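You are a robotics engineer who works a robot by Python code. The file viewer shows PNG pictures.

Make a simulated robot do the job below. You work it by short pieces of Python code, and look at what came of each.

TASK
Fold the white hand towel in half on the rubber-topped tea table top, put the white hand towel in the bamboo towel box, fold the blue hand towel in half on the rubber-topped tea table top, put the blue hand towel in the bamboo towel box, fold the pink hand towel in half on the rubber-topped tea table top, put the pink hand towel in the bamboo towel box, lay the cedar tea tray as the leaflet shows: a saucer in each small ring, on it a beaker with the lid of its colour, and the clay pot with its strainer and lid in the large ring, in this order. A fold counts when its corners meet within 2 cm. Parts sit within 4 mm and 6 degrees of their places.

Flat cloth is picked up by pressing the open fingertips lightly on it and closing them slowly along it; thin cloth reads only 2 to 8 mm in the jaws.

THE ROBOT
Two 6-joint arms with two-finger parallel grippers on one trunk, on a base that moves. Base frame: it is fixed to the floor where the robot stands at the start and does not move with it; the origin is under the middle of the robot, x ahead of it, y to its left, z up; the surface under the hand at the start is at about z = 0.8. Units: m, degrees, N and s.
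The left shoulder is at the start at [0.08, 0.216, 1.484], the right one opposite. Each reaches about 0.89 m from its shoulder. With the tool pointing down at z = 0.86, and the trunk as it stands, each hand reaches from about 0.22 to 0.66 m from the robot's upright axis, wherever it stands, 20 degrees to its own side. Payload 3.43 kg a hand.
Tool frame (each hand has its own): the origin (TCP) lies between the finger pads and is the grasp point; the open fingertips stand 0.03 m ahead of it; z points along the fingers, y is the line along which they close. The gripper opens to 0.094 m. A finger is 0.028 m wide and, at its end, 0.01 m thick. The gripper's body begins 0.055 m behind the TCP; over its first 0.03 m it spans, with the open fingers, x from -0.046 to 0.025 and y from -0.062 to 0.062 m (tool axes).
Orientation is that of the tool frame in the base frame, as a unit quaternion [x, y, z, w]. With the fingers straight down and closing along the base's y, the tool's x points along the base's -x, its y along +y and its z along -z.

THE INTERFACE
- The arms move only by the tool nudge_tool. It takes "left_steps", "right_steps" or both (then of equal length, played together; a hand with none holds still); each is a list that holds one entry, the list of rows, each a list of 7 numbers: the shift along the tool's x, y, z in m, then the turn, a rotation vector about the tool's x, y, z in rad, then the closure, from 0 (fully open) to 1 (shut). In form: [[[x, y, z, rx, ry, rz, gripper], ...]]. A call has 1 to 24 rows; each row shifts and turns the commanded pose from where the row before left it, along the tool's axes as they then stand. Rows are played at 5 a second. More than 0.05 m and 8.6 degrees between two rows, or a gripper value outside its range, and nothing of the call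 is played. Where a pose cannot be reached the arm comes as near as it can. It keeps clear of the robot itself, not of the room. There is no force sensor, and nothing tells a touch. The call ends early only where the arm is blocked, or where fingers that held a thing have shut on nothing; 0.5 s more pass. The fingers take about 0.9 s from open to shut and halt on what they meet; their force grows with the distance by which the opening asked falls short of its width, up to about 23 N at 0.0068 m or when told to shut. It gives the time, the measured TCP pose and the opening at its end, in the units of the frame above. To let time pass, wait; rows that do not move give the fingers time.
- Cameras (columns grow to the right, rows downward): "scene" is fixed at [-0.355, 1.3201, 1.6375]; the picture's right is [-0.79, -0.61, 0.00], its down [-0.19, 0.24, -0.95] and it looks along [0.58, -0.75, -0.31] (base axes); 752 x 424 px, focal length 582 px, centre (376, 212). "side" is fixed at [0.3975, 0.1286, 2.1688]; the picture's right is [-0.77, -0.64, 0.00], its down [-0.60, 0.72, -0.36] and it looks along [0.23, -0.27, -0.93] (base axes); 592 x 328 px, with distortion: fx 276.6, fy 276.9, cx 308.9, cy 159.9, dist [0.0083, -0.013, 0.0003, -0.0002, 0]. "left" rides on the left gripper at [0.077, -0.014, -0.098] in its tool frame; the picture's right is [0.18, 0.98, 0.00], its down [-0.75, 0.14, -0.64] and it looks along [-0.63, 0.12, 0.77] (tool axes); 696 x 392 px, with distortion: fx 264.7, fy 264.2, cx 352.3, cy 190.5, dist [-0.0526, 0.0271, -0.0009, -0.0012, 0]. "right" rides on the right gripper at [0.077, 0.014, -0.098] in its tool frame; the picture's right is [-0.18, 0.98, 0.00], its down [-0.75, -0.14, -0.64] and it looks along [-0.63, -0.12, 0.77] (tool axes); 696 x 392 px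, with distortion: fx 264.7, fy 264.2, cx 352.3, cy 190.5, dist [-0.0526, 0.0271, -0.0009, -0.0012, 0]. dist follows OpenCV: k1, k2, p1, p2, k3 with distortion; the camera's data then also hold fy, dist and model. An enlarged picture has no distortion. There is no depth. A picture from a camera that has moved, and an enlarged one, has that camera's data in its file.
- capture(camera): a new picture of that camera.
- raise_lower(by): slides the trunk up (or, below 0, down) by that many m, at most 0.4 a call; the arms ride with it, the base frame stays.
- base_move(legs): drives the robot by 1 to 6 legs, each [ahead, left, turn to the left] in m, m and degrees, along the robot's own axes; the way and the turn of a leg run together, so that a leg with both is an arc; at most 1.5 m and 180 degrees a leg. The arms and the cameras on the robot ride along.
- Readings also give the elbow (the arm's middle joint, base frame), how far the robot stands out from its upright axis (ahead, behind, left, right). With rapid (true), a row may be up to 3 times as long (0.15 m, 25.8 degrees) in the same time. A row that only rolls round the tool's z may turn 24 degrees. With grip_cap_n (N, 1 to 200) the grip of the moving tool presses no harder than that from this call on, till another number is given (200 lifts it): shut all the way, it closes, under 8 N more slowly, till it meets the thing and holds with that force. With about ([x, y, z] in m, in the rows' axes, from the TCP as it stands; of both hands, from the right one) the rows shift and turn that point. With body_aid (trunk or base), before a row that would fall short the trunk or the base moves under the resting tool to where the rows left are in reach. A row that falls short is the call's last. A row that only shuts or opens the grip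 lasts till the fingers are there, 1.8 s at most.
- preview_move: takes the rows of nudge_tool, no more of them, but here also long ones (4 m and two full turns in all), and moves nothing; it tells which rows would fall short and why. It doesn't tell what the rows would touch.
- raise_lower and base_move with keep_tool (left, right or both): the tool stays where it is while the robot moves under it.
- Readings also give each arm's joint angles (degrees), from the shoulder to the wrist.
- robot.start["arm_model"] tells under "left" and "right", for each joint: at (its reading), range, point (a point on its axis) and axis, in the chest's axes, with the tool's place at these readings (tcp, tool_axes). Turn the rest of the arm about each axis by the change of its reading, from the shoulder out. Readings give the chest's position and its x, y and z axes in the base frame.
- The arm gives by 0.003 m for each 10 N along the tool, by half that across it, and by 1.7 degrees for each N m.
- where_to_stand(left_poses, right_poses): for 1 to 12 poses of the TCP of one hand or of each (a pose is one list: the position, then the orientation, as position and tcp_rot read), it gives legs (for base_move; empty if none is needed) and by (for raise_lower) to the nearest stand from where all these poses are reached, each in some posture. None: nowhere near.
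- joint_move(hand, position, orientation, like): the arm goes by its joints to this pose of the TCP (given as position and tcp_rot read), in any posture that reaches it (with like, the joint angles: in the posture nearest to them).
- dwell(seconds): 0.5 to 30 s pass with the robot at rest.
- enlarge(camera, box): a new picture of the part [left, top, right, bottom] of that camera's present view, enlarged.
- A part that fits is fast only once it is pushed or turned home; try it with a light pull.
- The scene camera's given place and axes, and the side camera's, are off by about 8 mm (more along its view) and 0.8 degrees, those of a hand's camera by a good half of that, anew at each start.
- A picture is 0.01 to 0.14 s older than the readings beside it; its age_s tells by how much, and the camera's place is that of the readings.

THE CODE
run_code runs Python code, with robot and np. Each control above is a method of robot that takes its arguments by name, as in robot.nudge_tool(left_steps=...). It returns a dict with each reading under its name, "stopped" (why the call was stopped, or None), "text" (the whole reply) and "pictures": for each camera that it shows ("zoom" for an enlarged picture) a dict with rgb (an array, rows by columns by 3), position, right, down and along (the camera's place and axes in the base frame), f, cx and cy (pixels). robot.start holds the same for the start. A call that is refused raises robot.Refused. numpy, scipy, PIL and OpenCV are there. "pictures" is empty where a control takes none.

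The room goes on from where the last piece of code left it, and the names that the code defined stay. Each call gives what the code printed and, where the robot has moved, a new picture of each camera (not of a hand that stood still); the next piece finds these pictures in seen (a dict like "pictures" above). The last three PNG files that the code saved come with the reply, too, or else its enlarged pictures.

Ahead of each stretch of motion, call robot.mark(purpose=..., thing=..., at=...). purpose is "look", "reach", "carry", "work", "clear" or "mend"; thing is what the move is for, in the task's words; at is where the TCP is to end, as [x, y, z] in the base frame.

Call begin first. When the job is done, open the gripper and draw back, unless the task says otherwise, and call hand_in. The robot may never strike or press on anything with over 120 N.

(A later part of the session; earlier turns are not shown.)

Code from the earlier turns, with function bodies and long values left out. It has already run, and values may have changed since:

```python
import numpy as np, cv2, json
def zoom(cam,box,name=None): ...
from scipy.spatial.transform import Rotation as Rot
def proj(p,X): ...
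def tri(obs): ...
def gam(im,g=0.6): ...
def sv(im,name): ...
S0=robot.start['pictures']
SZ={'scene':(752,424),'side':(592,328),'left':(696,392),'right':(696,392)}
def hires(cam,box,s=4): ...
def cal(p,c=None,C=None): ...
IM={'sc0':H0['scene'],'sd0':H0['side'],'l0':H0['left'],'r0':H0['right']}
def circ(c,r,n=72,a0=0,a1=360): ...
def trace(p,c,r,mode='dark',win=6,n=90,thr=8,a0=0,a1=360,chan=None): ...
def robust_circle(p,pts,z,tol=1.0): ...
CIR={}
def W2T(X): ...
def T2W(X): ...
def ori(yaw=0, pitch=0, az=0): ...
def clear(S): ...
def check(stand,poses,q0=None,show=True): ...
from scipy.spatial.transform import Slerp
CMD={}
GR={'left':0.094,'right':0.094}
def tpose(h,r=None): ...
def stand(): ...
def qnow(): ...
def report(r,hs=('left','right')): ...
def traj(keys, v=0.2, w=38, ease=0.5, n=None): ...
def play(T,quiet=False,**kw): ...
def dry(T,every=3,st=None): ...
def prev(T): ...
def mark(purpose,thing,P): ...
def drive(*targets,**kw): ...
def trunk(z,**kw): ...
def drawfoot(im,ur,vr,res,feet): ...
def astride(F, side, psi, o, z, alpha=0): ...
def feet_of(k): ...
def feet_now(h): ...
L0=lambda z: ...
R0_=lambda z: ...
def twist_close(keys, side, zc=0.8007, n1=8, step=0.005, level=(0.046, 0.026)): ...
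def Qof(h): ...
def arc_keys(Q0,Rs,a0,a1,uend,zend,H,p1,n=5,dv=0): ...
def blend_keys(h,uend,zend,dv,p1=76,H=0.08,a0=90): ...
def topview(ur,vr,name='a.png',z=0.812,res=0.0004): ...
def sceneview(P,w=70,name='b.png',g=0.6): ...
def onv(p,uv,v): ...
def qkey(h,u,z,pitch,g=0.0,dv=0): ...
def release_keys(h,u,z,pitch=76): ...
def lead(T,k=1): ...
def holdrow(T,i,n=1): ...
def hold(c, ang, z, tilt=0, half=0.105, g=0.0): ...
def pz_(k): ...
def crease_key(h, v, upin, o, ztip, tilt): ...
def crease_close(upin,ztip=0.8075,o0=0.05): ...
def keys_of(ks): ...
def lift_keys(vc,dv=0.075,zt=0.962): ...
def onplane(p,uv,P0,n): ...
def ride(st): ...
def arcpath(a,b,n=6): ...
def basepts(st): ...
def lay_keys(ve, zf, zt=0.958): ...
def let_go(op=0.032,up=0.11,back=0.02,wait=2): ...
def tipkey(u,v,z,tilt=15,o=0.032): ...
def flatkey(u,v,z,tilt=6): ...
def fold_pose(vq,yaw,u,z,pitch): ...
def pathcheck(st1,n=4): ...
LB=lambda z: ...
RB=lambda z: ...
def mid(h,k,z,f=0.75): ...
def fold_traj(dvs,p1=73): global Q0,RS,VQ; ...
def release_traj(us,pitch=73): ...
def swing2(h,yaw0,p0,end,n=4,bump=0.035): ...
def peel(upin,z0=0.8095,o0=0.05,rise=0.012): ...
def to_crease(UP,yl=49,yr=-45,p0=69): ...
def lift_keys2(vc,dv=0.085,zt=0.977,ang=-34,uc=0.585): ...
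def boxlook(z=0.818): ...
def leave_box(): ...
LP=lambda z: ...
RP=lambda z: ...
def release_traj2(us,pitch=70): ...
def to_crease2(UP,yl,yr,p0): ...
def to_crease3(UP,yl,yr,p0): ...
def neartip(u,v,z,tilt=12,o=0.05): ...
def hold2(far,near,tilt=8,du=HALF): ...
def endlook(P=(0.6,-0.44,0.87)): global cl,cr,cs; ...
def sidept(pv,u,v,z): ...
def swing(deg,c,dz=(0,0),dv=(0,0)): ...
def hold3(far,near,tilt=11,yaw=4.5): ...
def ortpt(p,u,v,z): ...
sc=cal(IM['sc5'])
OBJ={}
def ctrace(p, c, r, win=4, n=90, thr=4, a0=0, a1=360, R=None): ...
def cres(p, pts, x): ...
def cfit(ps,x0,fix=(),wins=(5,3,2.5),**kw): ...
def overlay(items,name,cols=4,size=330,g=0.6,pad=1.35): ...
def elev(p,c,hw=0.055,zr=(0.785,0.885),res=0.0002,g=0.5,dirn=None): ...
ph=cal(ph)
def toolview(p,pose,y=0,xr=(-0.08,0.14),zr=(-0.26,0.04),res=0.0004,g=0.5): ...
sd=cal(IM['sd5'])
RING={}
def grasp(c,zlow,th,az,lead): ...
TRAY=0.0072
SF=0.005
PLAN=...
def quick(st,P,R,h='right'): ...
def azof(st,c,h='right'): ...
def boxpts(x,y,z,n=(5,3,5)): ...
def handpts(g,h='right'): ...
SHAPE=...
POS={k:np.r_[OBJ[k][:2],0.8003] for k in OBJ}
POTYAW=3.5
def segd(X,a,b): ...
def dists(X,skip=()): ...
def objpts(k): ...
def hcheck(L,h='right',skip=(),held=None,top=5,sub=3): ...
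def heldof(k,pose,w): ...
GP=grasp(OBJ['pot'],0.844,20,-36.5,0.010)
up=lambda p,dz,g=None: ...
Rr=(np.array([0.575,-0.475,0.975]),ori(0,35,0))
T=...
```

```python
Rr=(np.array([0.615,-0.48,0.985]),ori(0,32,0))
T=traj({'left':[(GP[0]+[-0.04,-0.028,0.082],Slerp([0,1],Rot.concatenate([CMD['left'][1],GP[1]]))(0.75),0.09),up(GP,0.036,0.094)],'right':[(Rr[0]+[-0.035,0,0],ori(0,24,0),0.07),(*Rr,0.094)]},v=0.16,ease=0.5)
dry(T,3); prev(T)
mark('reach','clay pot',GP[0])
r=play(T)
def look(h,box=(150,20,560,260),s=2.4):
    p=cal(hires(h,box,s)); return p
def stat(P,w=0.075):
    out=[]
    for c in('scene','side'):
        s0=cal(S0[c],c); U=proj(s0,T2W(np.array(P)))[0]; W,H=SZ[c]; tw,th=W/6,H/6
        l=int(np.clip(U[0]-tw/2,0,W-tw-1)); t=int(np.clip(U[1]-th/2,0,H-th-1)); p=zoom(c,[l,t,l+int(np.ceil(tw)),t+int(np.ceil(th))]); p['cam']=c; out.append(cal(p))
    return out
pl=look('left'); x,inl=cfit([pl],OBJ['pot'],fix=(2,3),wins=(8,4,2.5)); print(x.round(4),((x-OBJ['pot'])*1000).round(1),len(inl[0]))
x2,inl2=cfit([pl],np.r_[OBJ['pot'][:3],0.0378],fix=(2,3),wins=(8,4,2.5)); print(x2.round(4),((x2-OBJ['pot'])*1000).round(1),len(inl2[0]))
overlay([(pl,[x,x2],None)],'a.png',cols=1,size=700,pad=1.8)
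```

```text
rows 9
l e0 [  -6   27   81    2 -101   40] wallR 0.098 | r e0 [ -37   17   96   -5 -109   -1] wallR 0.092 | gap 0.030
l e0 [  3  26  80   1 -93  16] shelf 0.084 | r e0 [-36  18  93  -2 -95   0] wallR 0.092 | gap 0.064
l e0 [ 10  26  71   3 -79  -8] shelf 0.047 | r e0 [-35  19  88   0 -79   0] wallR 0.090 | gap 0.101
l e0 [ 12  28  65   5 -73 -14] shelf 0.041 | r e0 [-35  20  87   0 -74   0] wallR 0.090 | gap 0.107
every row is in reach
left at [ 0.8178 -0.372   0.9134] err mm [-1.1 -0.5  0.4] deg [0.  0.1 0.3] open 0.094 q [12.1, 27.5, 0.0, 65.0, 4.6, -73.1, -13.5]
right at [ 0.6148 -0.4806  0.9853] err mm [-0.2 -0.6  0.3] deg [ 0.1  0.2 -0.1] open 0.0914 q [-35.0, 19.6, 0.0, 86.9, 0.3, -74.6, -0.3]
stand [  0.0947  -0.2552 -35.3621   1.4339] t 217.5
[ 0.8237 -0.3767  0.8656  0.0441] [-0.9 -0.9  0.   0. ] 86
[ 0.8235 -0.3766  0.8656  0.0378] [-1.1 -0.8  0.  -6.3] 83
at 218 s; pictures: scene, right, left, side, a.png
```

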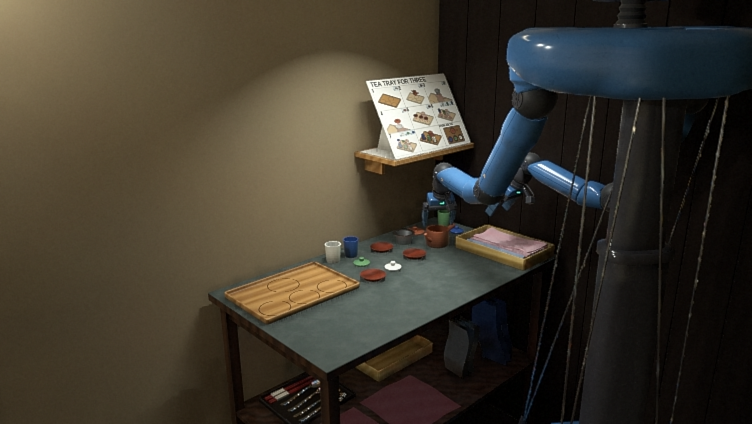

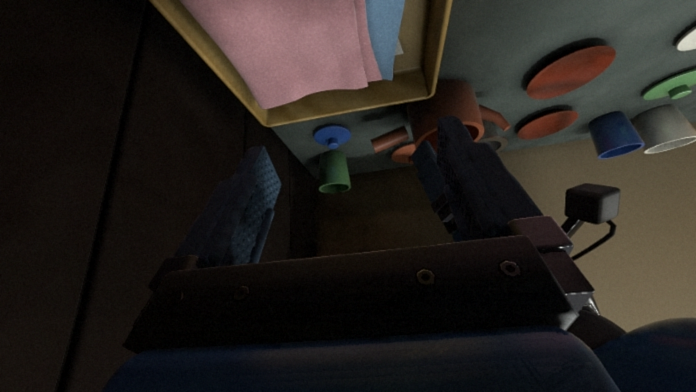

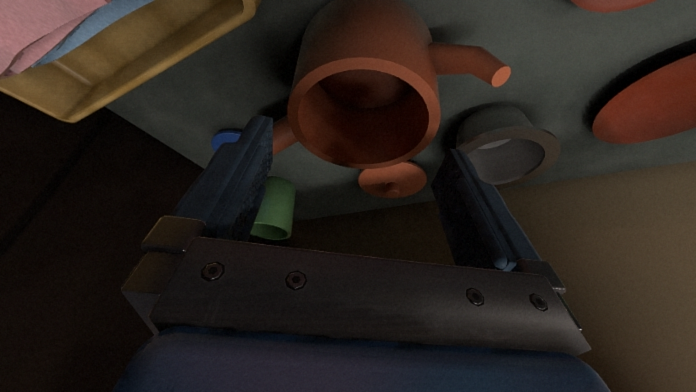

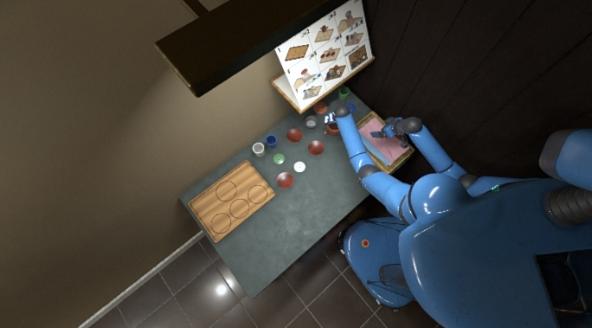

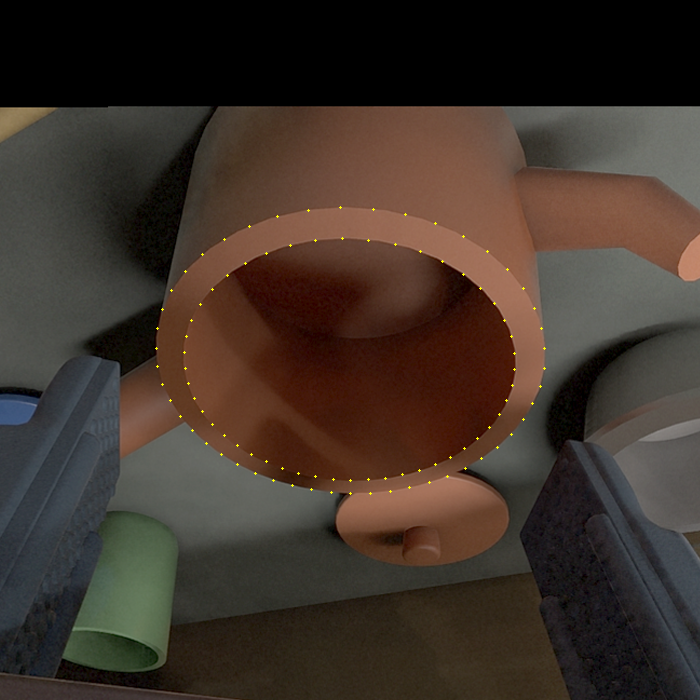

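```python
T=traj({'left':[(GP[0]+[0,-0.0002,0],GP[1],0.094)]},v=0.06,ease=0.35); print(len(T['left']))
r=play(T)
z_err=tpose('left')[0][2]-CMD['left'][0][2]
def grip(h,g,**kw): return play({h:[(CMD[h][0],CMD[h][1],g)]},**kw)
if z_err<0.0015:
    r=grip('left',0.0,grip_cap_n=200)
pl=look('left'); x,inl=cfit([pl],OBJ['pot'],fix=(2,3),wins=(8,4,2.5)); print(x.round(4),((x-OBJ['pot'])*1000).round(1),len(inl[0]))
overlay([(pl,[x],None)],'a.png',cols=1,size=700,pad=1.6)
```

```text
5
left at [ 0.8182 -0.3732  0.8771] err mm [-0.7 -1.4  0.1] deg [-0.   0.1  0.4] open 0.094 q [12.0, 28.7, 0.0, 56.5, 4.8, -65.8, -14.0]
stand [  0.0948  -0.2553 -35.3621   1.4339] t 218.9
left at [ 0.8181 -0.3723  0.8771] err mm [-0.7 -0.5  0.1] deg [-0.   0.2 -0.1] open 0.0864 q [12.1, 28.7, 0.0, 56.5, 5.0, -66.0, -14.7]
stand [  0.0949  -0.2553 -35.3621   1.4339] t 220.0
[ 0.8241 -0.3771  0.8656  0.0441] [-0.5 -1.4  0.   0. ] 81
at 220 s; pictures: scene, left, side, a.png
```

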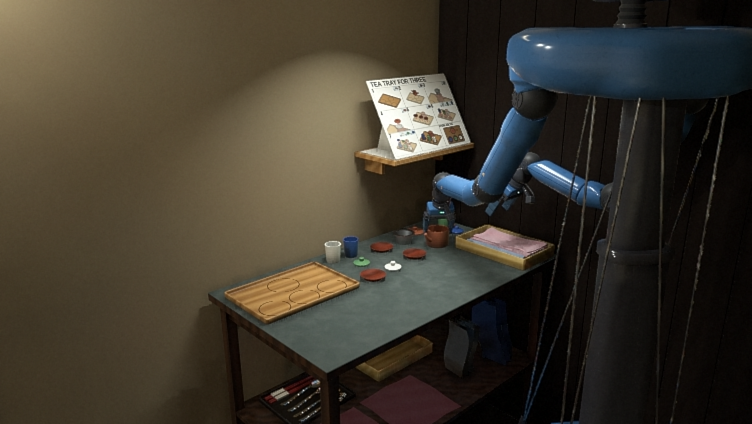

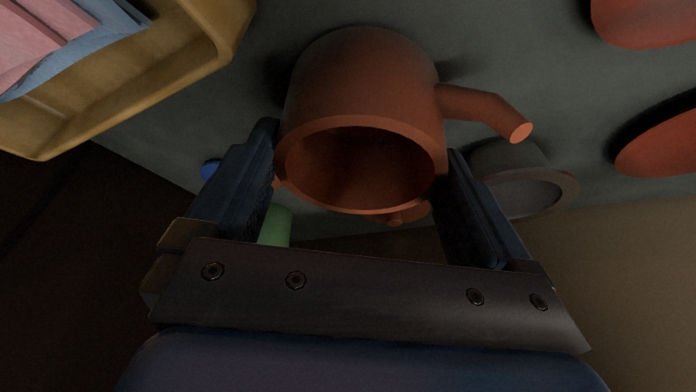

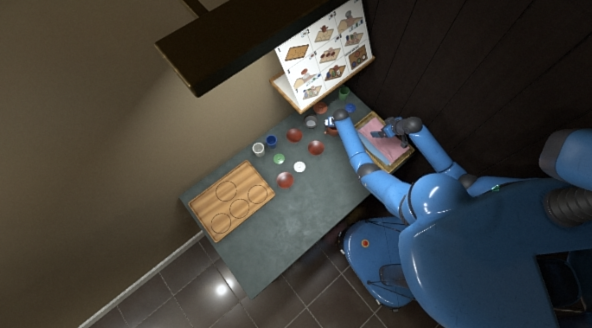

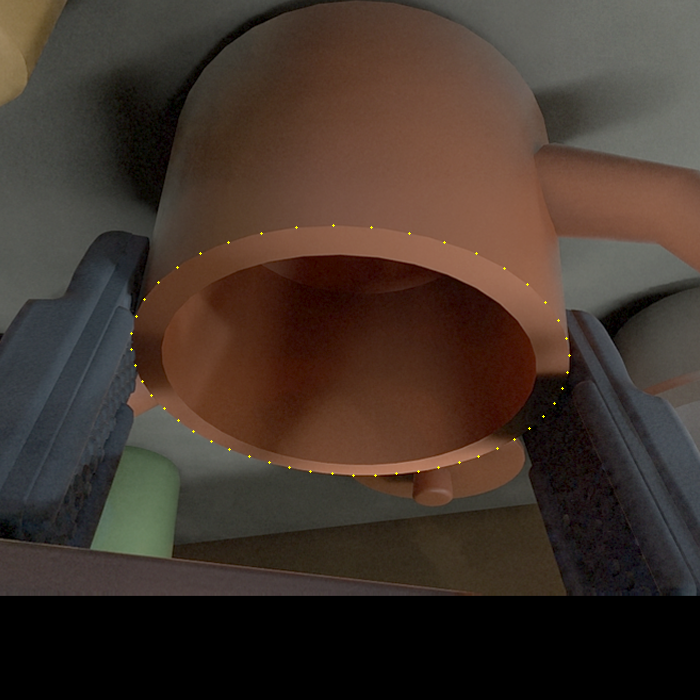

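```python
def rel(h,X): P,R=tpose(h); return R.inv().apply(np.array(X)-P)
HELD=heldof('pot',tpose('left'),0.0864); potrim=rel('left',x[:3]); potR=tpose('left')[1]
pl0=pl
T=traj({'left':[(CMD['left'][0]+[-0.001,0.001,0.03],CMD['left'][1],0.0),(CMD['left'][0]+[-0.015,0.02,0.075],CMD['left'][1],0.0)]},v=0.11,ease=0.4); print(len(T['left']))
hcheck(T['left'],'left',held=HELD)
mark('carry','clay pot',(*RING['rP'],0.884))
r=play(T)
pl=look('left'); P,R=tpose('left'); x0=np.r_[P+R.apply(potrim),0.0441]; x,inl=cfit([pl],x0,fix=(2,3),wins=(8,4,2.5)); print(((x-x0)*1000).round(1),len(inl[0]))
overlay([(pl,[x0],None)],'a.png',cols=1,size=600,pad=1.6)
TST=(0.185,0.085,0.0)
pathcheck(TST,6)
hcheck([(*ride(st)['left'],0) for st in arcpath(stand()[:3],TST,12)],'left',held=HELD)
```

```text
6
box 23@0 load:box 28@4 str 39@0 load:str 43@2 table 50@0
left at [ 0.8027 -0.3524  0.9521] err mm [-1.1 -0.7  0.1] deg [-0.   0.2 -0.1] open 0.0864 q [13.5, 23.7, 0.0, 78.1, 5.1, -82.6, -14.6]
stand [  0.0951  -0.2553 -35.3621   1.4339] t 221.6
[-0.2  0.1  0.   0. ] 78
[  0.125  -0.203 -29.468] base u 0.434 v -0.549 [ 0.839 -0.227  0.952] [ 0.665 -0.374  0.985] l e0 [ 14  24  78   5 -82 -15] shelf 0.018 | r e0 [-35  19  87   0 -74   0] wallR 0.146 | gap 0.121
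[  0.148  -0.149 -23.575] base u 0.443 v -0.494 [ 0.862 -0.099  0.952] [ 0.703 -0.263  0.985] l e0 [ 14  24  78   5 -82 -15] shelf 0.063 | r e0 [-35  19  87   0 -74   0] shelf 0.152 | gap 0.121
[  0.167  -0.092 -17.681] base u 0.443 v -0.433 [0.871 0.031 0.952] [ 0.73  -0.148  0.985] l e0 [ 14  24  78   5 -82 -15] wallB 0.156 | r e0 [-35  19  87   0 -74   0] shelf 0.125 | gap 0.121
[  0.179  -0.034 -11.787] base u 0.438 v -0.366 [0.867 0.161 0.952] [ 0.745 -0.032  0.985] l e0 [ 14  24  78   5 -82 -15] wallB 0.164 | r e0 [-35  19  87   0 -74   0] shelf 0.135 | gap 0.121
[ 0.185  0.025 -5.894] base u 0.427 v -0.295 [0.849 0.29  0.952] [0.748 0.086 0.985] l e0 [ 14  24  78   5 -82 -15] wallB 0.185 | r e0 [-35  19  87   0 -74   0] table 0.204 | gap 0.121
[ 0.185  0.085 -0.   ] base u 0.410 v -0.220 [0.819 0.417 0.952] [0.739 0.203 0.985] l e0 [ 14  24  78   5 -82 -15] table 0.195 | r e0 [-35  19  87   0 -74   0] table 0.204 | gap 0.121
load:bB 25@4 load:bW 28@5 load:str 37@1 bracket 50@2 load:lG 50@5
at 222 s; pictures: scene, left, side, a.png
```

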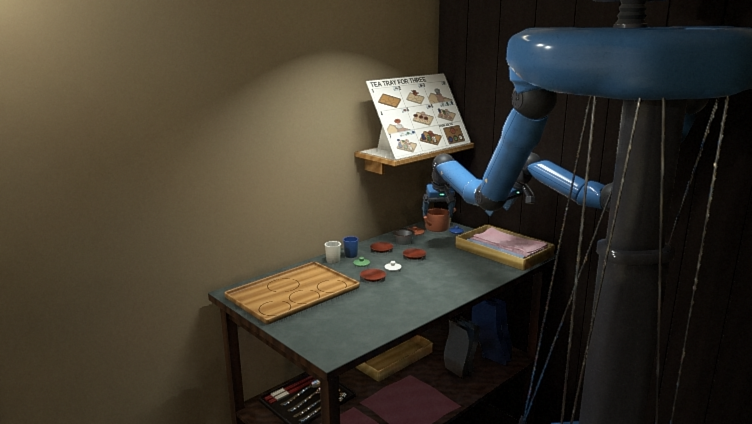

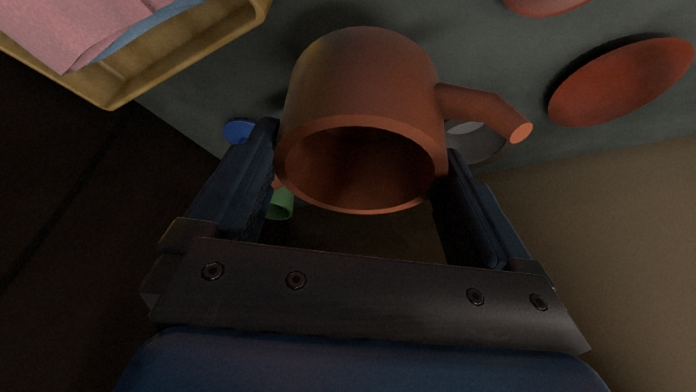

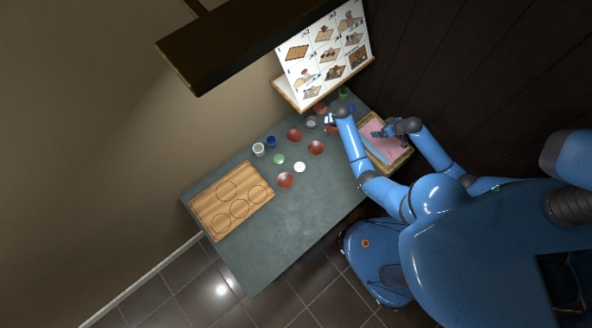

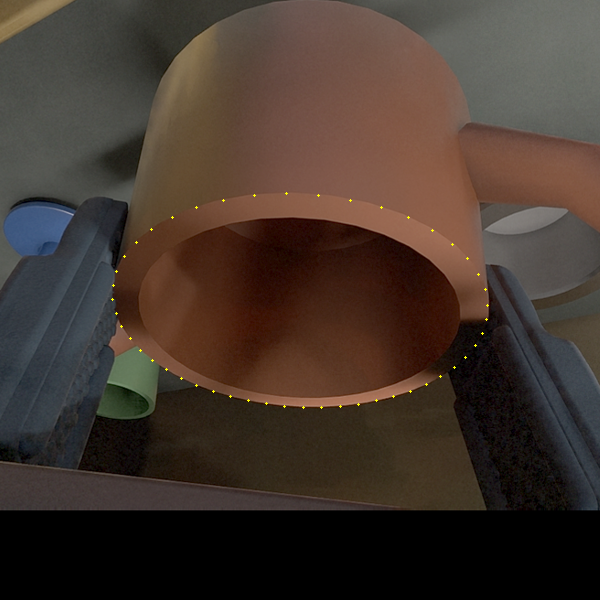

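```python
def pathcheck2(sts,n=5):
    s=stand()[:3]; L=[]
    for t in sts:
        for st in arcpath(s,t,n):
            k=ride(st); B=basepts(st); L.append(k); print(np.round(st,3),'base u %.3f v %.3f'%(B[:,0].max(),B[:,1].min()),end=' '); check((*st,stand()[3]),[k],qnow())
        s=t
    return L
L=pathcheck2([(0.125,-0.11,-19),TST])
hcheck([(*k['left'],0) for k in L],'left',held=HELD)
```

```text
[  0.104  -0.227 -32.09 ] base u 0.419 v -0.572 l e0 [ 14  24  78   5 -82 -15] shelf 0.038 | r e0 [-35  19  87   0 -74   0] wallR 0.124 | gap 0.121
[  0.112  -0.198 -28.817] base u 0.420 v -0.544 l e0 [ 14  24  78   5 -82 -15] shelf 0.031 | r e0 [-35  19  87   0 -74   0] wallR 0.151 | gap 0.121
[  0.118  -0.169 -25.545] base u 0.418 v -0.515 l e0 [ 14  24  78   5 -82 -15] shelf 0.046 | r e0 [-35  19  87   0 -74   0] box 0.174 | gap 0.121
[  0.122  -0.14  -22.272] base u 0.413 v -0.484 l e0 [ 14  24  78   5 -82 -15] shelf 0.093 | r e0 [-35  19  87   0 -74   0] shelf 0.172 | gap 0.121
[  0.125  -0.11  -19.   ] base u 0.406 v -0.452 l e0 [ 14  24  78   5 -82 -15] shelf 0.143 | r e0 [-35  19  87   0 -74   0] shelf 0.164 | gap 0.121
[  0.142  -0.073 -15.2  ] base u 0.410 v -0.410 l e0 [ 14  24  78   5 -82 -15] wallB 0.188 | r e0 [-35  19  87   0 -74   0] shelf 0.145 | gap 0.121
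[  0.157  -0.034 -11.4  ] base u 0.415 v -0.366 l e0 [ 14  24  78   5 -82 -15] wallB 0.188 | r e0 [-35  19  87   0 -74   0] shelf 0.154 | gap 0.121
[ 0.169  0.005 -7.6  ] base u 0.416 v -0.320 l e0 [ 14  24  78   5 -82 -15] wallB 0.192 | r e0 [-35  19  87   0 -74   0] shelf 0.192 | gap 0.121
[ 0.178  0.045 -3.8  ] base u 0.414 v -0.271 l e0 [ 14  24  78   5 -82 -15] table 0.195 | r e0 [-35  19  87   0 -74   0] table 0.204 | gap 0.121
[ 0.185  0.085 -0.   ] base u 0.410 v -0.220 l e0 [ 14  24  78   5 -82 -15] table 0.195 | r e0 [-35  19  87   0 -74   0] table 0.204 | gap 0.121
load:str 40@0 load:lG 50@4 load:lW 51@3 load:bB 57@4 load:trayrim 57@6
at 222 s; pictures: none, as the robot has not moved
```

```python
mark('carry','clay pot',(*RING['rP'],0.884))
r=drive((0.125,-0.11,-19),TST); report(r)
for zc in(1.30,1.22,1.19): check((*stand()[:3],zc),[{h:CMD[h] for h in CMD}],qnow())
```

```text
legs [[-0.04, 0.143, 16.362], [0.027, 0.203, 19.0]] stand [ 0.1866  0.0902 -0.0984  1.4339] [0.2019, 0.0575, -10.0] t 225.1
left at [0.8206 0.4187 0.9514] err mm [0. 0. 0.] deg [0. 0. 0.] open 0.0864 q [13.5, 23.7, 0.0, 78.0, 5.1, -82.6, -14.6]
right at [0.7411 0.2063 0.9854] err mm [0. 0. 0.] deg [0. 0. 0.] open 0.0914 q [-35.0, 19.6, 0.0, 86.9, 0.1, -74.6, -0.2]
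stand [ 0.1866  0.0902 -0.0984  1.4339] t 225.1
l e0 [  13   30   93    5 -104  -13] table 0.138 | r e0 [-35  27 101   0 -96   0] table 0.129 | gap 0.111
l e0 [  13   36   98    6 -115  -12] table 0.085 | r e0 [ -35   35  105    0 -107    0] table 0.078 | gap 0.109
l e16 [  13   38   98    6 -115  -11] table 0.064 | r e0 [ -35   38  105    0 -111    0] table 0.062 | gap 0.109
at 225 s; pictures: scene, right, left, side
```

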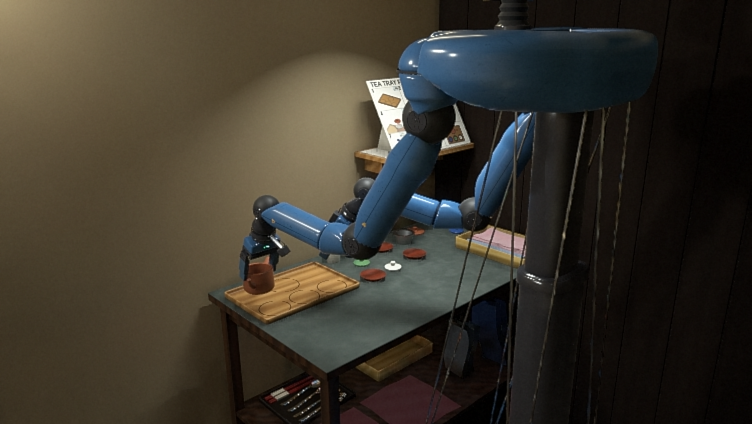

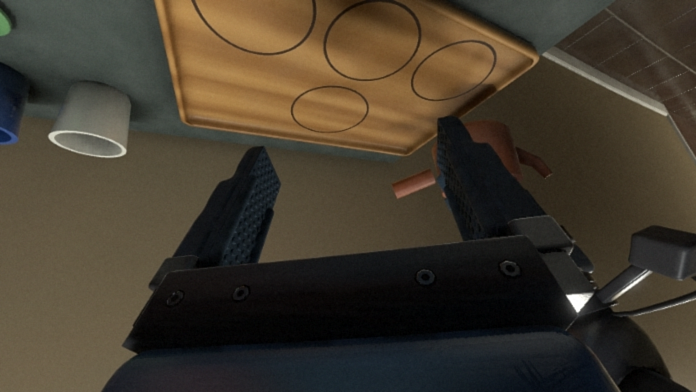

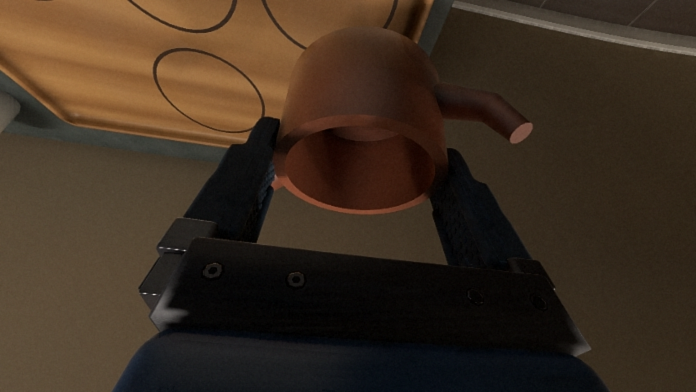

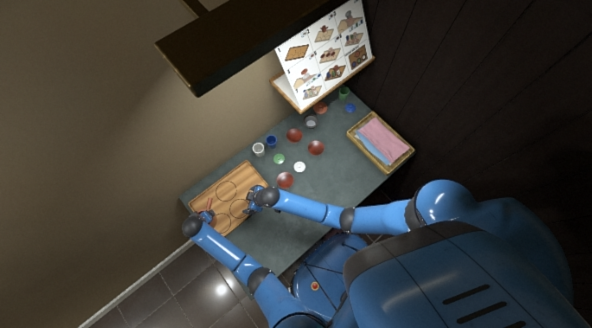

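```python
def ringfit(p,names=('rL','rM','rR','rP'),wins=(9,6)):
    out={}
    for k in names:
        c,r=T2W(np.r_[RING[k],0.8077]),CIR[k][3]
        try:
            for w in wins: pts=trace(p,c,r,'dark',w); c,r,pts=robust_circle(p,pts,c[2])
        except Exception: continue
        if len(pts)>15: out[k]=W2T(c)[:2]; print(p['cam'],k,len(pts),((out[k]-RING[k])*1000).round(1),round((r-CIR[k][3])*1000,1))
    return out
IM['r8']=hires('right',[150,0,560,170],3); IM['l8']=hires('left',[100,0,420,160],3)
ringfit(cal(IM['r8'])); ringfit(cal(IM['l8']))
PP=lambda: None
def placepose(h,relpt,Rnew,target): return (np.array(target)-Rnew.apply(relpt),Rnew)
RP=Rot.from_euler('z',-POTYAW,degrees=True)*potR
PL=placepose('left',potrim,RP,(*RING['rP'],0.8656+TRAY)); print(PL[0])
GS=grasp(OBJ['str'],0.8345,30,0,0.003)
Rr=(np.array([0.855,-0.255,0.945]),ori(0,30,0))
T=traj({'left':[(PL[0]+[0,0,0.058],RP,0.0)],'right':[(*Rr,0.094)]},v=0.25,ease=0.6)
dry(T,4); prev(T); hcheck(T['left'],'left',held=HELD); hcheck(T['right'])
for zc in(1.30,1.22,1.19): check((*stand()[:3],zc),[{h:T[h][-1][:2] for h in CMD}],qnow())
```

```text
right rL 90 [-0.5  0.4] 0.0
right rM 83 [-0.2  0.4] 0.0
right rR 49 [-0.   0.5] -0.0
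right rP 90 [-0.1  0.7] 0.1
left rM 18 [-1.4 -0.7] 1.8
left rP 81 [ 0.5 -1.2] 0.1
[0.913  0.2816 0.8843]
rows 13
l e0 [ 13  24  77   5 -82 -15] table 0.194 | r e0 [-34  19  88   0 -75  -1] table 0.204 | gap 0.127
l e0 [  9  29  69   8 -80 -24] wallB 0.176 | r e0 [-17  14  93   3 -76  -6] shelf 0.171 | gap 0.230
l e0 [  5  37  55  12 -75 -36] wallB 0.131 | r e0 [  3  17  86   7 -73 -13] shelf 0.070 | gap 0.311
l e0 [  2  45  40  14 -70 -45] wallB 0.101 | r e0 [ 15  24  73   8 -68 -16] shelf 0.046 | gap 0.311
every row is in reach
load:trayrim 49@12 wallB 83@12 load:wallB 91@12 trayrim 96@12 tray 101@12
pot 54@12 spout 55@11 shelf 77@8 str 78@12 bracket 81@12
l e0 [  2  45  64  13 -94 -40] wallB 0.101 | r e0 [ 15  29  90   7 -90 -13] shelf 0.046 | gap 0.311
l e0 [   2   49   70   14 -104  -37] wallB 0.101 | r e0 [  15   35   96    8 -101  -12] shelf 0.046 | gap 0.311
l e0 [   2   52   71   14 -107  -36] wallB 0.101 | r e0 [  15   38   97    8 -105  -11] shelf 0.046 | gap 0.311
at 225 s; pictures: scene, side, 708_zoom.png, 709_zoom.png, 710_zoom.png
```

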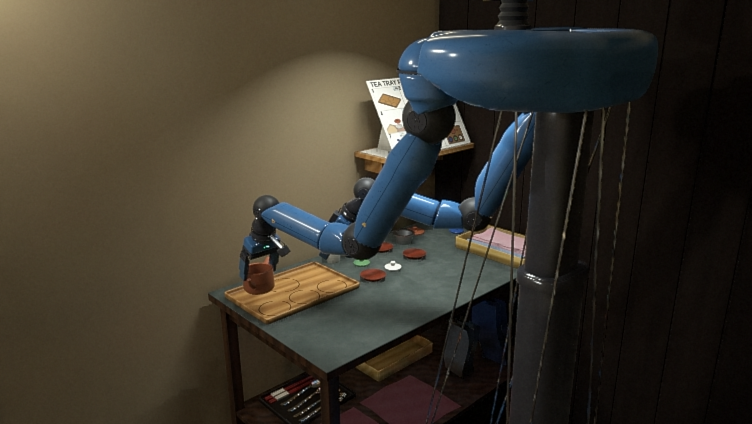

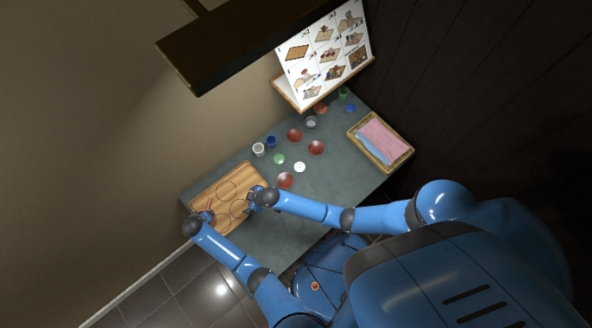

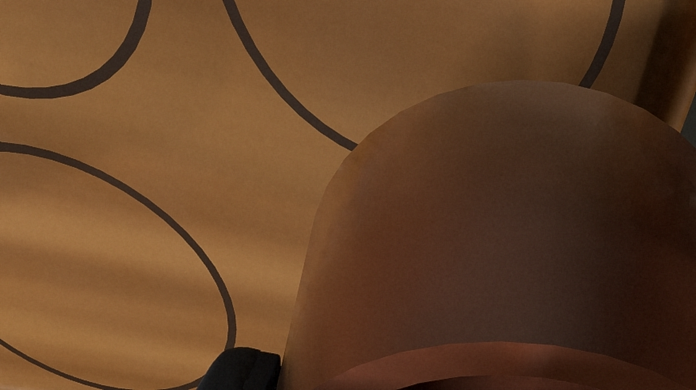

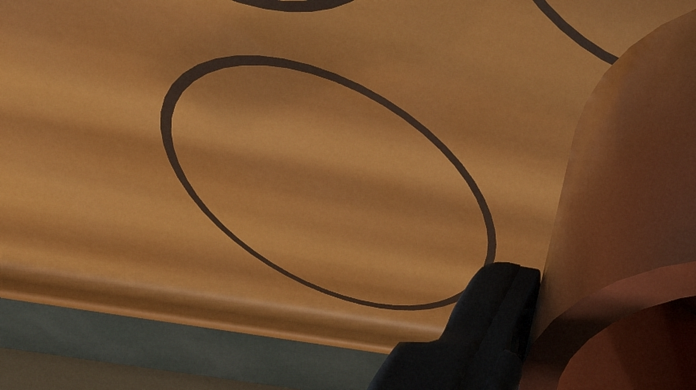

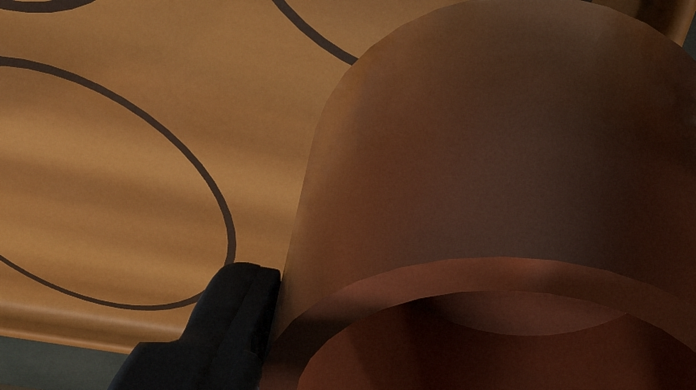

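```python
T=traj({'left':[(PL[0]+[0,0,0.048],RP,0.0)],'right':[(*Rr,0.094)]},v=0.25,ease=0.6)
prev(T)
mark('carry','clay pot',PL[0])
r=play(T)
C0={h:CMD[h] for h in CMD}
r=trunk(1.19,keep_tool='both'); 
for h in CMD: print(h,((CMD[h][0]-C0[h][0])*1000).round(1),np.degrees((CMD[h][1]*C0[h][1].inv()).as_rotvec()).round(1),r[h+'_joint angles'],r[h+'_opening'])
POS['pot']=np.r_[RING['rP'],0.8075]; POTYAW=0
pl=look('left',(150,0,560,260)); P,R=tpose('left'); x0=np.r_[P+R.apply(potrim),0.0441]; x,inl=cfit([pl],x0,fix=(2,3),wins=(8,4,2.5)); print('in hand',((x-x0)*1000).round(1),len(inl[0]))
S=stat(x0[:3]-[0,0,0.04]); x2,inl=cfit(S,x0,fix=(3,),wins=(5,3,2)); print('static',((x2-x0)*1000).round(1),[len(i) for i in inl])
ringfit(pl,('rP',))
overlay([(p,[x0,np.r_[RING['rP'],0.8077,0.0514]],None) for p in [pl]+S],'a.png',cols=3,size=520,pad=1.3)
```

```text
every row is in reach
left at [0.913  0.2802 0.9333] err mm [ 0.  -1.4  1. ] deg [-0.   0.   0.2] open 0.0864 q [2.3, 45.4, 0.0, 36.9, 14.4, -68.0, -45.9]
right at [ 0.8549 -0.2559  0.9444] err mm [-0.1 -0.9 -0.6] deg [ 0.1 -0.3  0.2] open 0.0914 q [14.7, 24.3, 0.0, 72.9, 8.2, -67.9, -16.1]
stand [ 0.1863  0.0878 -0.1277  1.4339] t 228.9
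trunk [ 0.1862  0.0877 -0.1277  1.1913] {'left': array([0.9135, 0.2807, 0.9336]), 'right': array([ 0.8551, -0.2555,  0.9447])}
left [ 0.5 -0.9  1.3] [-0.   0.   0.2] [2.3, 50.9, 0.0, 70.8, 13.9, -106.3, -36.4] 0.0864
right [ 0.1 -0.5 -0.3] [ 0.  -0.2  0.1] [14.6, 37.5, 0.0, 97.0, 7.8, -104.8, -10.8] 0.0914
in hand [-0.3 -0.1  0.   0. ] 69
static [ 0.2  0.9 -0.1  0. ] [63, 31]
at 233 s; pictures: scene, right, left, side, a.png
```

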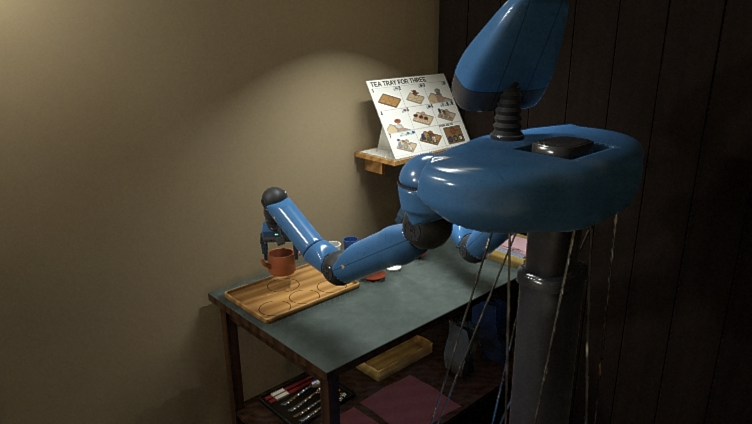

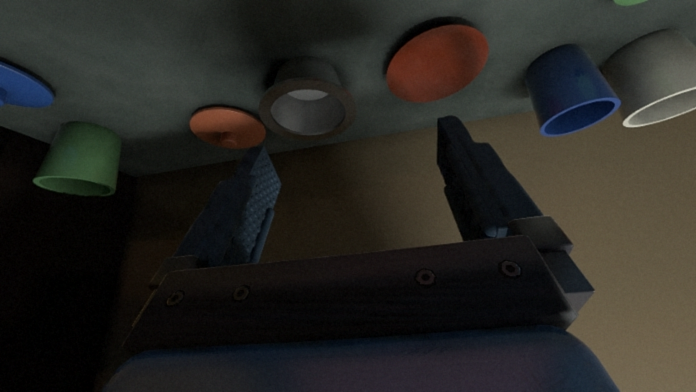

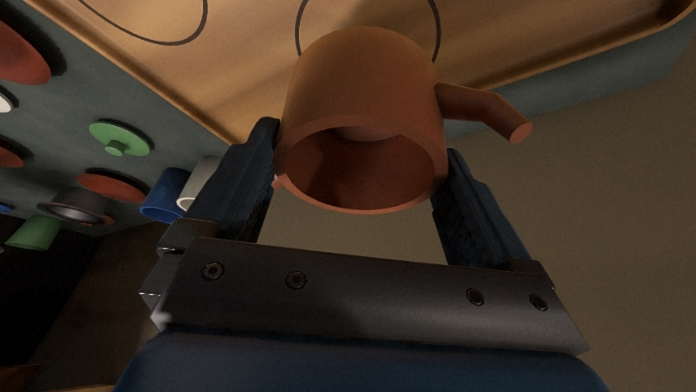

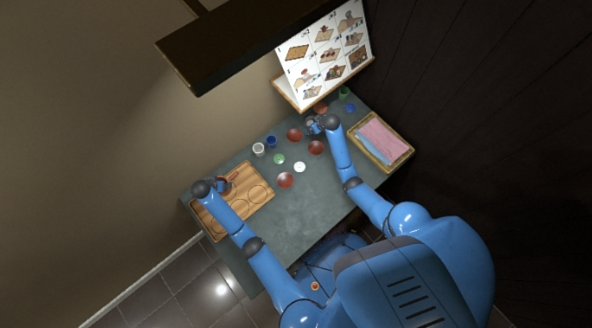

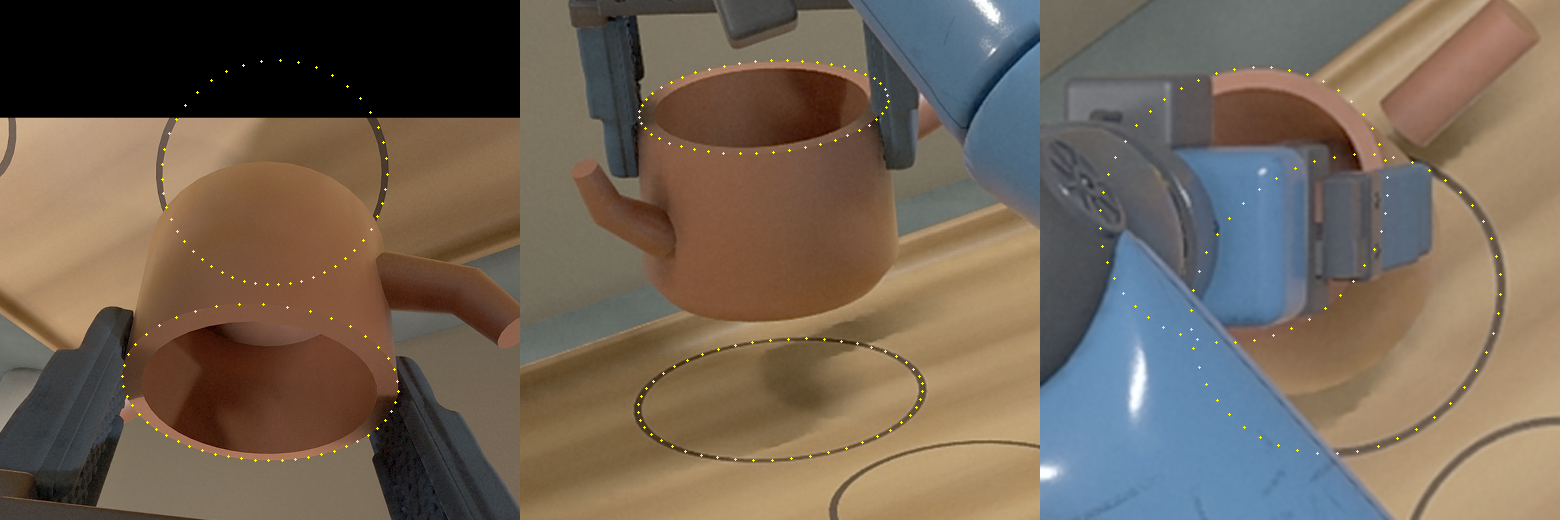

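```python
pv=topview((0.85,0.99),(0.15,0.37),'a.png',z=x2[2]-0.012,res=0.00025)
sv(gam(S[0]['rgb'],0.6),'b.png'); print(x2)
```

```text
[0.9193 0.2764 0.922  0.0441]
at 233 s; pictures: a.png, b.png
```

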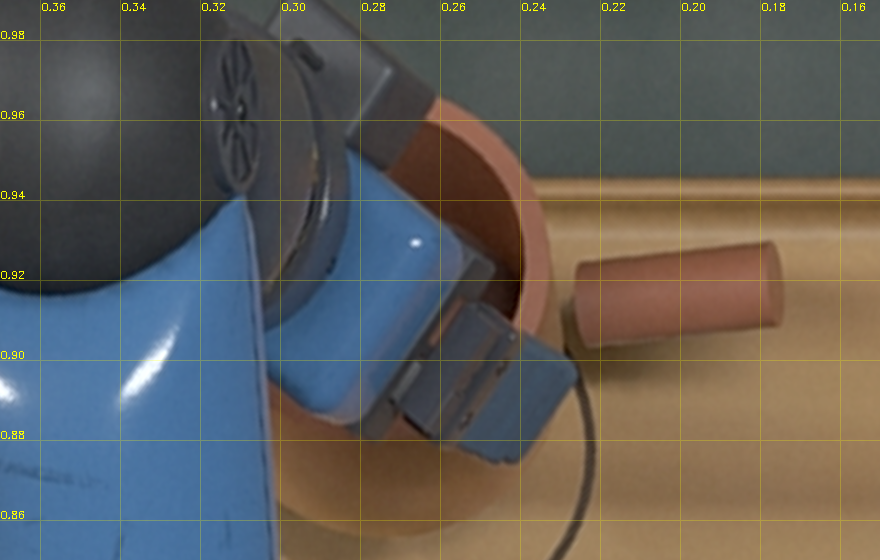

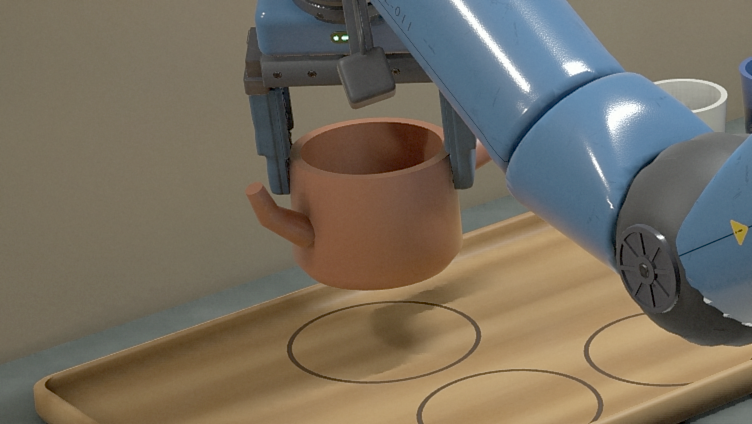

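```python
pz=cal(dict(zoom('left',(480,100,560,160)),cam='left')); sv(gam(pz['rgb'],0.6),'a.png')
X,e=tri([(S[0],(254,188)),(cal(dict(seen['left'],cam='left')),(521.5,132.5))]); sp=W2T(X); yaw=np.degrees(np.arctan2(-(sp[0]-x2[0]),sp[1]-x2[1])); print(sp,e,yaw)
if abs(yaw)<2:
    d=np.r_[RING['rP']-x2[:2],-(x2[2]-0.8656-TRAY)-0.0005]; print(d)
    P,R=CMD['left']
    T=traj({'left':[(P+d+[0,0,0.012],R,0.0),(P+d,R,0.0)]},v=0.05,ease=0.45); print(len(T['left']))
    r=play(T)
    P,R=tpose('left'); x0=np.r_[P+R.apply(potrim),0.0441]
    S=stat(x0[:3]-[0,0,0.03]); x2,inl=cfit(S,x0,fix=(3,),wins=(5,3,2)); print('static',x2.round(4),((x2[:2]-RING['rP'])*1000).round(1),[len(i) for i in inl])
    sv(gam(S[0]['rgb'],0.6),'a.png')
```

```text
[0.9192 0.3502 0.9197] [0.00011028266264403254, 0.00011028266264426] 0.12108174925594797
[-0.0007 -0.     -0.0497]
8
left at [0.9127 0.2809 0.885 ] err mm [-0.1  0.2  1.1] deg [ 0.1 -0.   0. ] open 0.0864 q [2.4, 47.3, 0.0, 68.5, 13.6, -100.5, -37.9]
stand [ 0.1858  0.0875 -0.1277  1.1913] t 235.2
static [0.9186 0.2767 0.8733 0.0441] [-0.1  0.3] [55, 40]
at 235 s; pictures: scene, left, side, a.png
```

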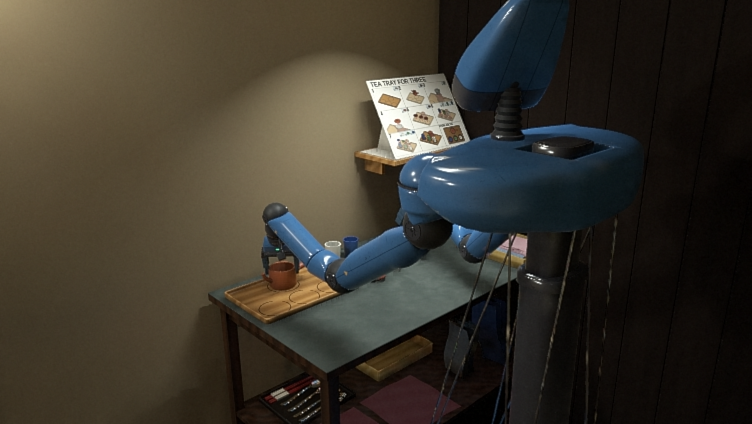

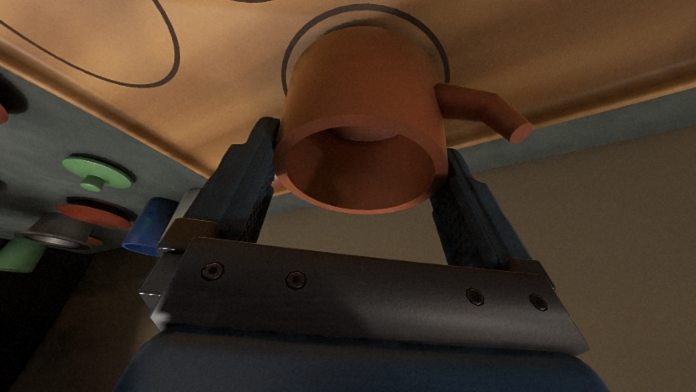

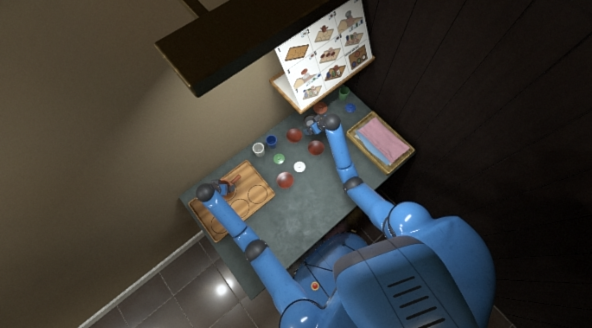

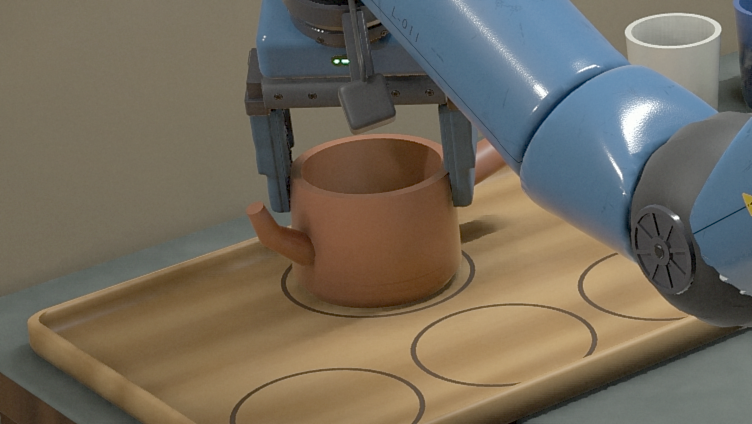

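```python
def pad(Ts):
    N=max(len(L) for L in Ts.values()); return {h:L+[L[-1]]*(N-len(L)) for h,L in Ts.items()}
P,R=CMD['left']; GR['left']=0.094
Tl=traj({'left':[(P+[0,0,0.034],R,0.094),(np.array([0.87,0.38,0.945]),ori(-20,20,-15),0.094),(np.array([0.71,0.63,0.925]),ori(25,20,35),0.094),(np.array([0.51,0.745,0.855]),ori(55,17,60),0.094),(np.array([0.375,0.75,0.79]),ori(70,12,75),0.094)]},v=0.24,w=40,ease=0.7)['left']
GR['left']=0.0
GS=grasp(OBJ['str'],0.8338,30,0,0.003)
Tr=traj({'right':[(GS[0]+[-0.02,0.012,0.055],GS[1],0.094),up(GS,0.025,0.094)]},v=0.10,ease=0.6)['right']
T=pad({'left':Tl,'right':Tr}); print(len(Tl),len(Tr))
dry(T,3); prev(T); hcheck([(P,R,0.094)]+Tl,'left'); hcheck(Tr); hcheck([up(GS,d,0.094) for d in(0.025,0.01,0)])
```

```text
23 9
rows 23
l e0 [   2   48   69   14 -102  -38] wallB 0.101 | r e0 [  15   38   96    8 -104  -11] shelf 0.044 | gap 0.311
l e0 [   6   47   79   11 -109  -29] table 0.108 | r e0 [ 16  42  85   8 -98 -13] shelf 0.016 | gap 0.311
l e0 [  16   41   92    7 -115  -21] table 0.078 | r e0 [ 17  45  74   8 -90 -15] shelf 0.017 | gap 0.311
l e5 [  28   37   98    3 -115  -16] table 0.059 | r e0 [ 17  45  71   8 -87 -15] shelf 0.026 | gap 0.311
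l e7 [  40   33  102    1 -115  -10] table 0.043 | r e0 [ 17  45  71   8 -87 -15] shelf 0.026 | gap 0.311
l e0 [  54   28  105    1 -115   -8] table 0.038 | r e0 [ 17  45  71   8 -87 -15] shelf 0.026 | gap 0.311
l e0 [  66   21  108    0 -113   -6] table 0.059 | r e0 [ 17  45  71   8 -87 -15] shelf 0.026 | gap 0.311
l e0 [  76   15  108    0 -111   -6] table 0.083 | r e0 [ 17  45  71   8 -87 -15] shelf 0.026 | gap 0.311
l e0 [  77   15  107    0 -110   -6] table 0.085 | r e0 [ 17  45  71   8 -87 -15] shelf 0.026 | gap 0.311
left hand would fall short: row 9 (row 9: joint 5 at its end (1 is at the shoulder); short by 0.045 m and 6.0 degrees; another posture of the arm reaches the last pose; with body_aid the robot looks for a place from which the rows are in reach)
pot 1@1 handle 12@0 spout 19@0 trayrim 42@0 tray 43@0
str 19@8 sC 47@8 bracket 52@4 lP 57@8 table 58@8
str 4@2 sC 25@2 table 33@2 lP 37@2 bracket 70@0
at 235 s; pictures: scene, side
```

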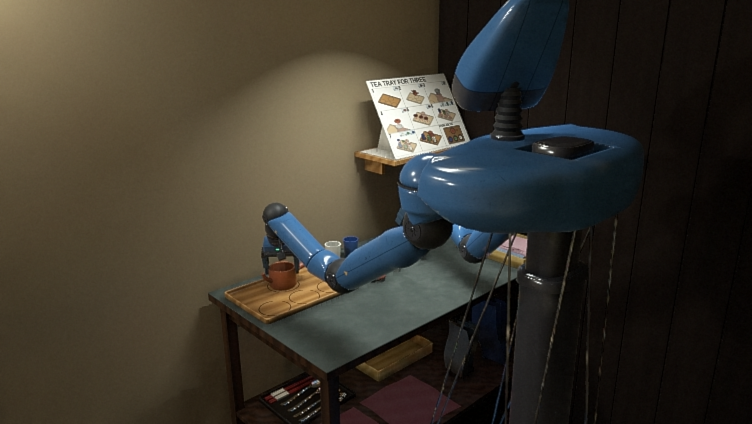

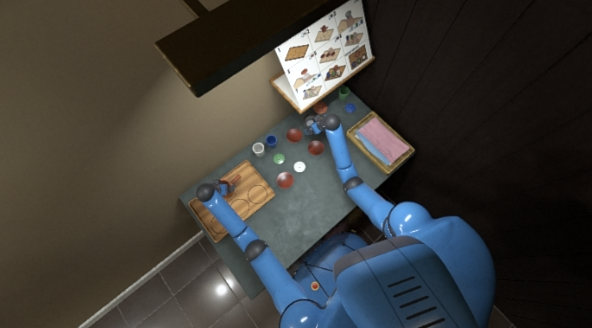

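```python
P,R=CMD['left']; GR['left']=0.094
Tl=traj({'left':[(P+[0,0,0.034],R,0.094),(np.array([0.895,0.39,0.94]),ori(-18,24,-10),0.094),(np.array([0.77,0.66,0.925]),ori(25,27,35),0.094),(np.array([0.56,0.80,0.86]),ori(55,24,60),0.094),(np.array([0.39,0.80,0.79]),ori(72,18,76),0.094)]},v=0.26,w=40,ease=0.7)['left']
GR['left']=0.0
Tr=traj({'right':[up(GS,0.022,0.094)]},v=0.10,ease=0.6)['right']
T=pad({'left':Tl,'right':Tr}); print(len(Tl),len(Tr))
dry(T,2); prev(T); hcheck([(P,R,0.094)]+Tl,'left'); hcheck(Tr)
```

```text
24 8
rows 24
l e0 [   2   48   69   14 -102  -38] wallB 0.101 | r e0 [  15   38   96    8 -104  -11] shelf 0.045 | gap 0.311
l e0 [   3   49   73   12 -105  -33] wallB 0.107 | r e0 [  15   39   90    8 -100  -12] shelf 0.031 | gap 0.311
l e0 [   8   46   81   10 -105  -27] table 0.102 | r e0 [ 16  42  80   8 -93 -14] shelf 0.024 | gap 0.311
l e0 [  15   44   85    7 -105  -21] table 0.091 | r e0 [ 17  44  72   8 -88 -15] shelf 0.028 | gap 0.311
l e0 [  22   42   88    4 -105  -17] table 0.081 | r e0 [ 17  45  71   8 -87 -15] shelf 0.029 | gap 0.311
l e0 [  31   40   90    2 -104  -14] table 0.074 | r e0 [ 17  45  71   8 -87 -15] shelf 0.029 | gap 0.311
l e0 [  38   39   91    0 -103  -10] table 0.067 | r e0 [ 17  45  71   8 -87 -15] shelf 0.029 | gap 0.311
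l e0 [  46   37   91    0 -102   -8] table 0.058 | r e0 [ 17  45  71   8 -87 -15] shelf 0.029 | gap 0.311
l e0 [  55   33   92    0 -101   -6] table 0.052 | r e0 [ 17  45  71   8 -87 -15] shelf 0.029 | gap 0.311
l e0 [  62   28   97    0 -102   -4] table 0.052 | r e0 [ 17  45  71   8 -87 -15] shelf 0.029 | gap 0.311
l e0 [  70   22  100    0 -102   -3] table 0.067 | r e0 [ 17  45  71   8 -87 -15] shelf 0.029 | gap 0.311
l e0 [  75   20  100    0 -102   -4] table 0.081 | r e0 [ 17  45  71   8 -87 -15] shelf 0.029 | gap 0.311
l e0 [  76   19  100    0 -101   -4] table 0.083 | r e0 [ 17  45  71   8 -87 -15] shelf 0.029 | gap 0.311
every row is in reach
pot 1@1 handle 12@0 spout 19@0 trayrim 42@0 tray 43@0
str 16@7 sC 45@7 lP 54@7 table 55@7 bracket 65@4
at 235 s; pictures: scene, side
```

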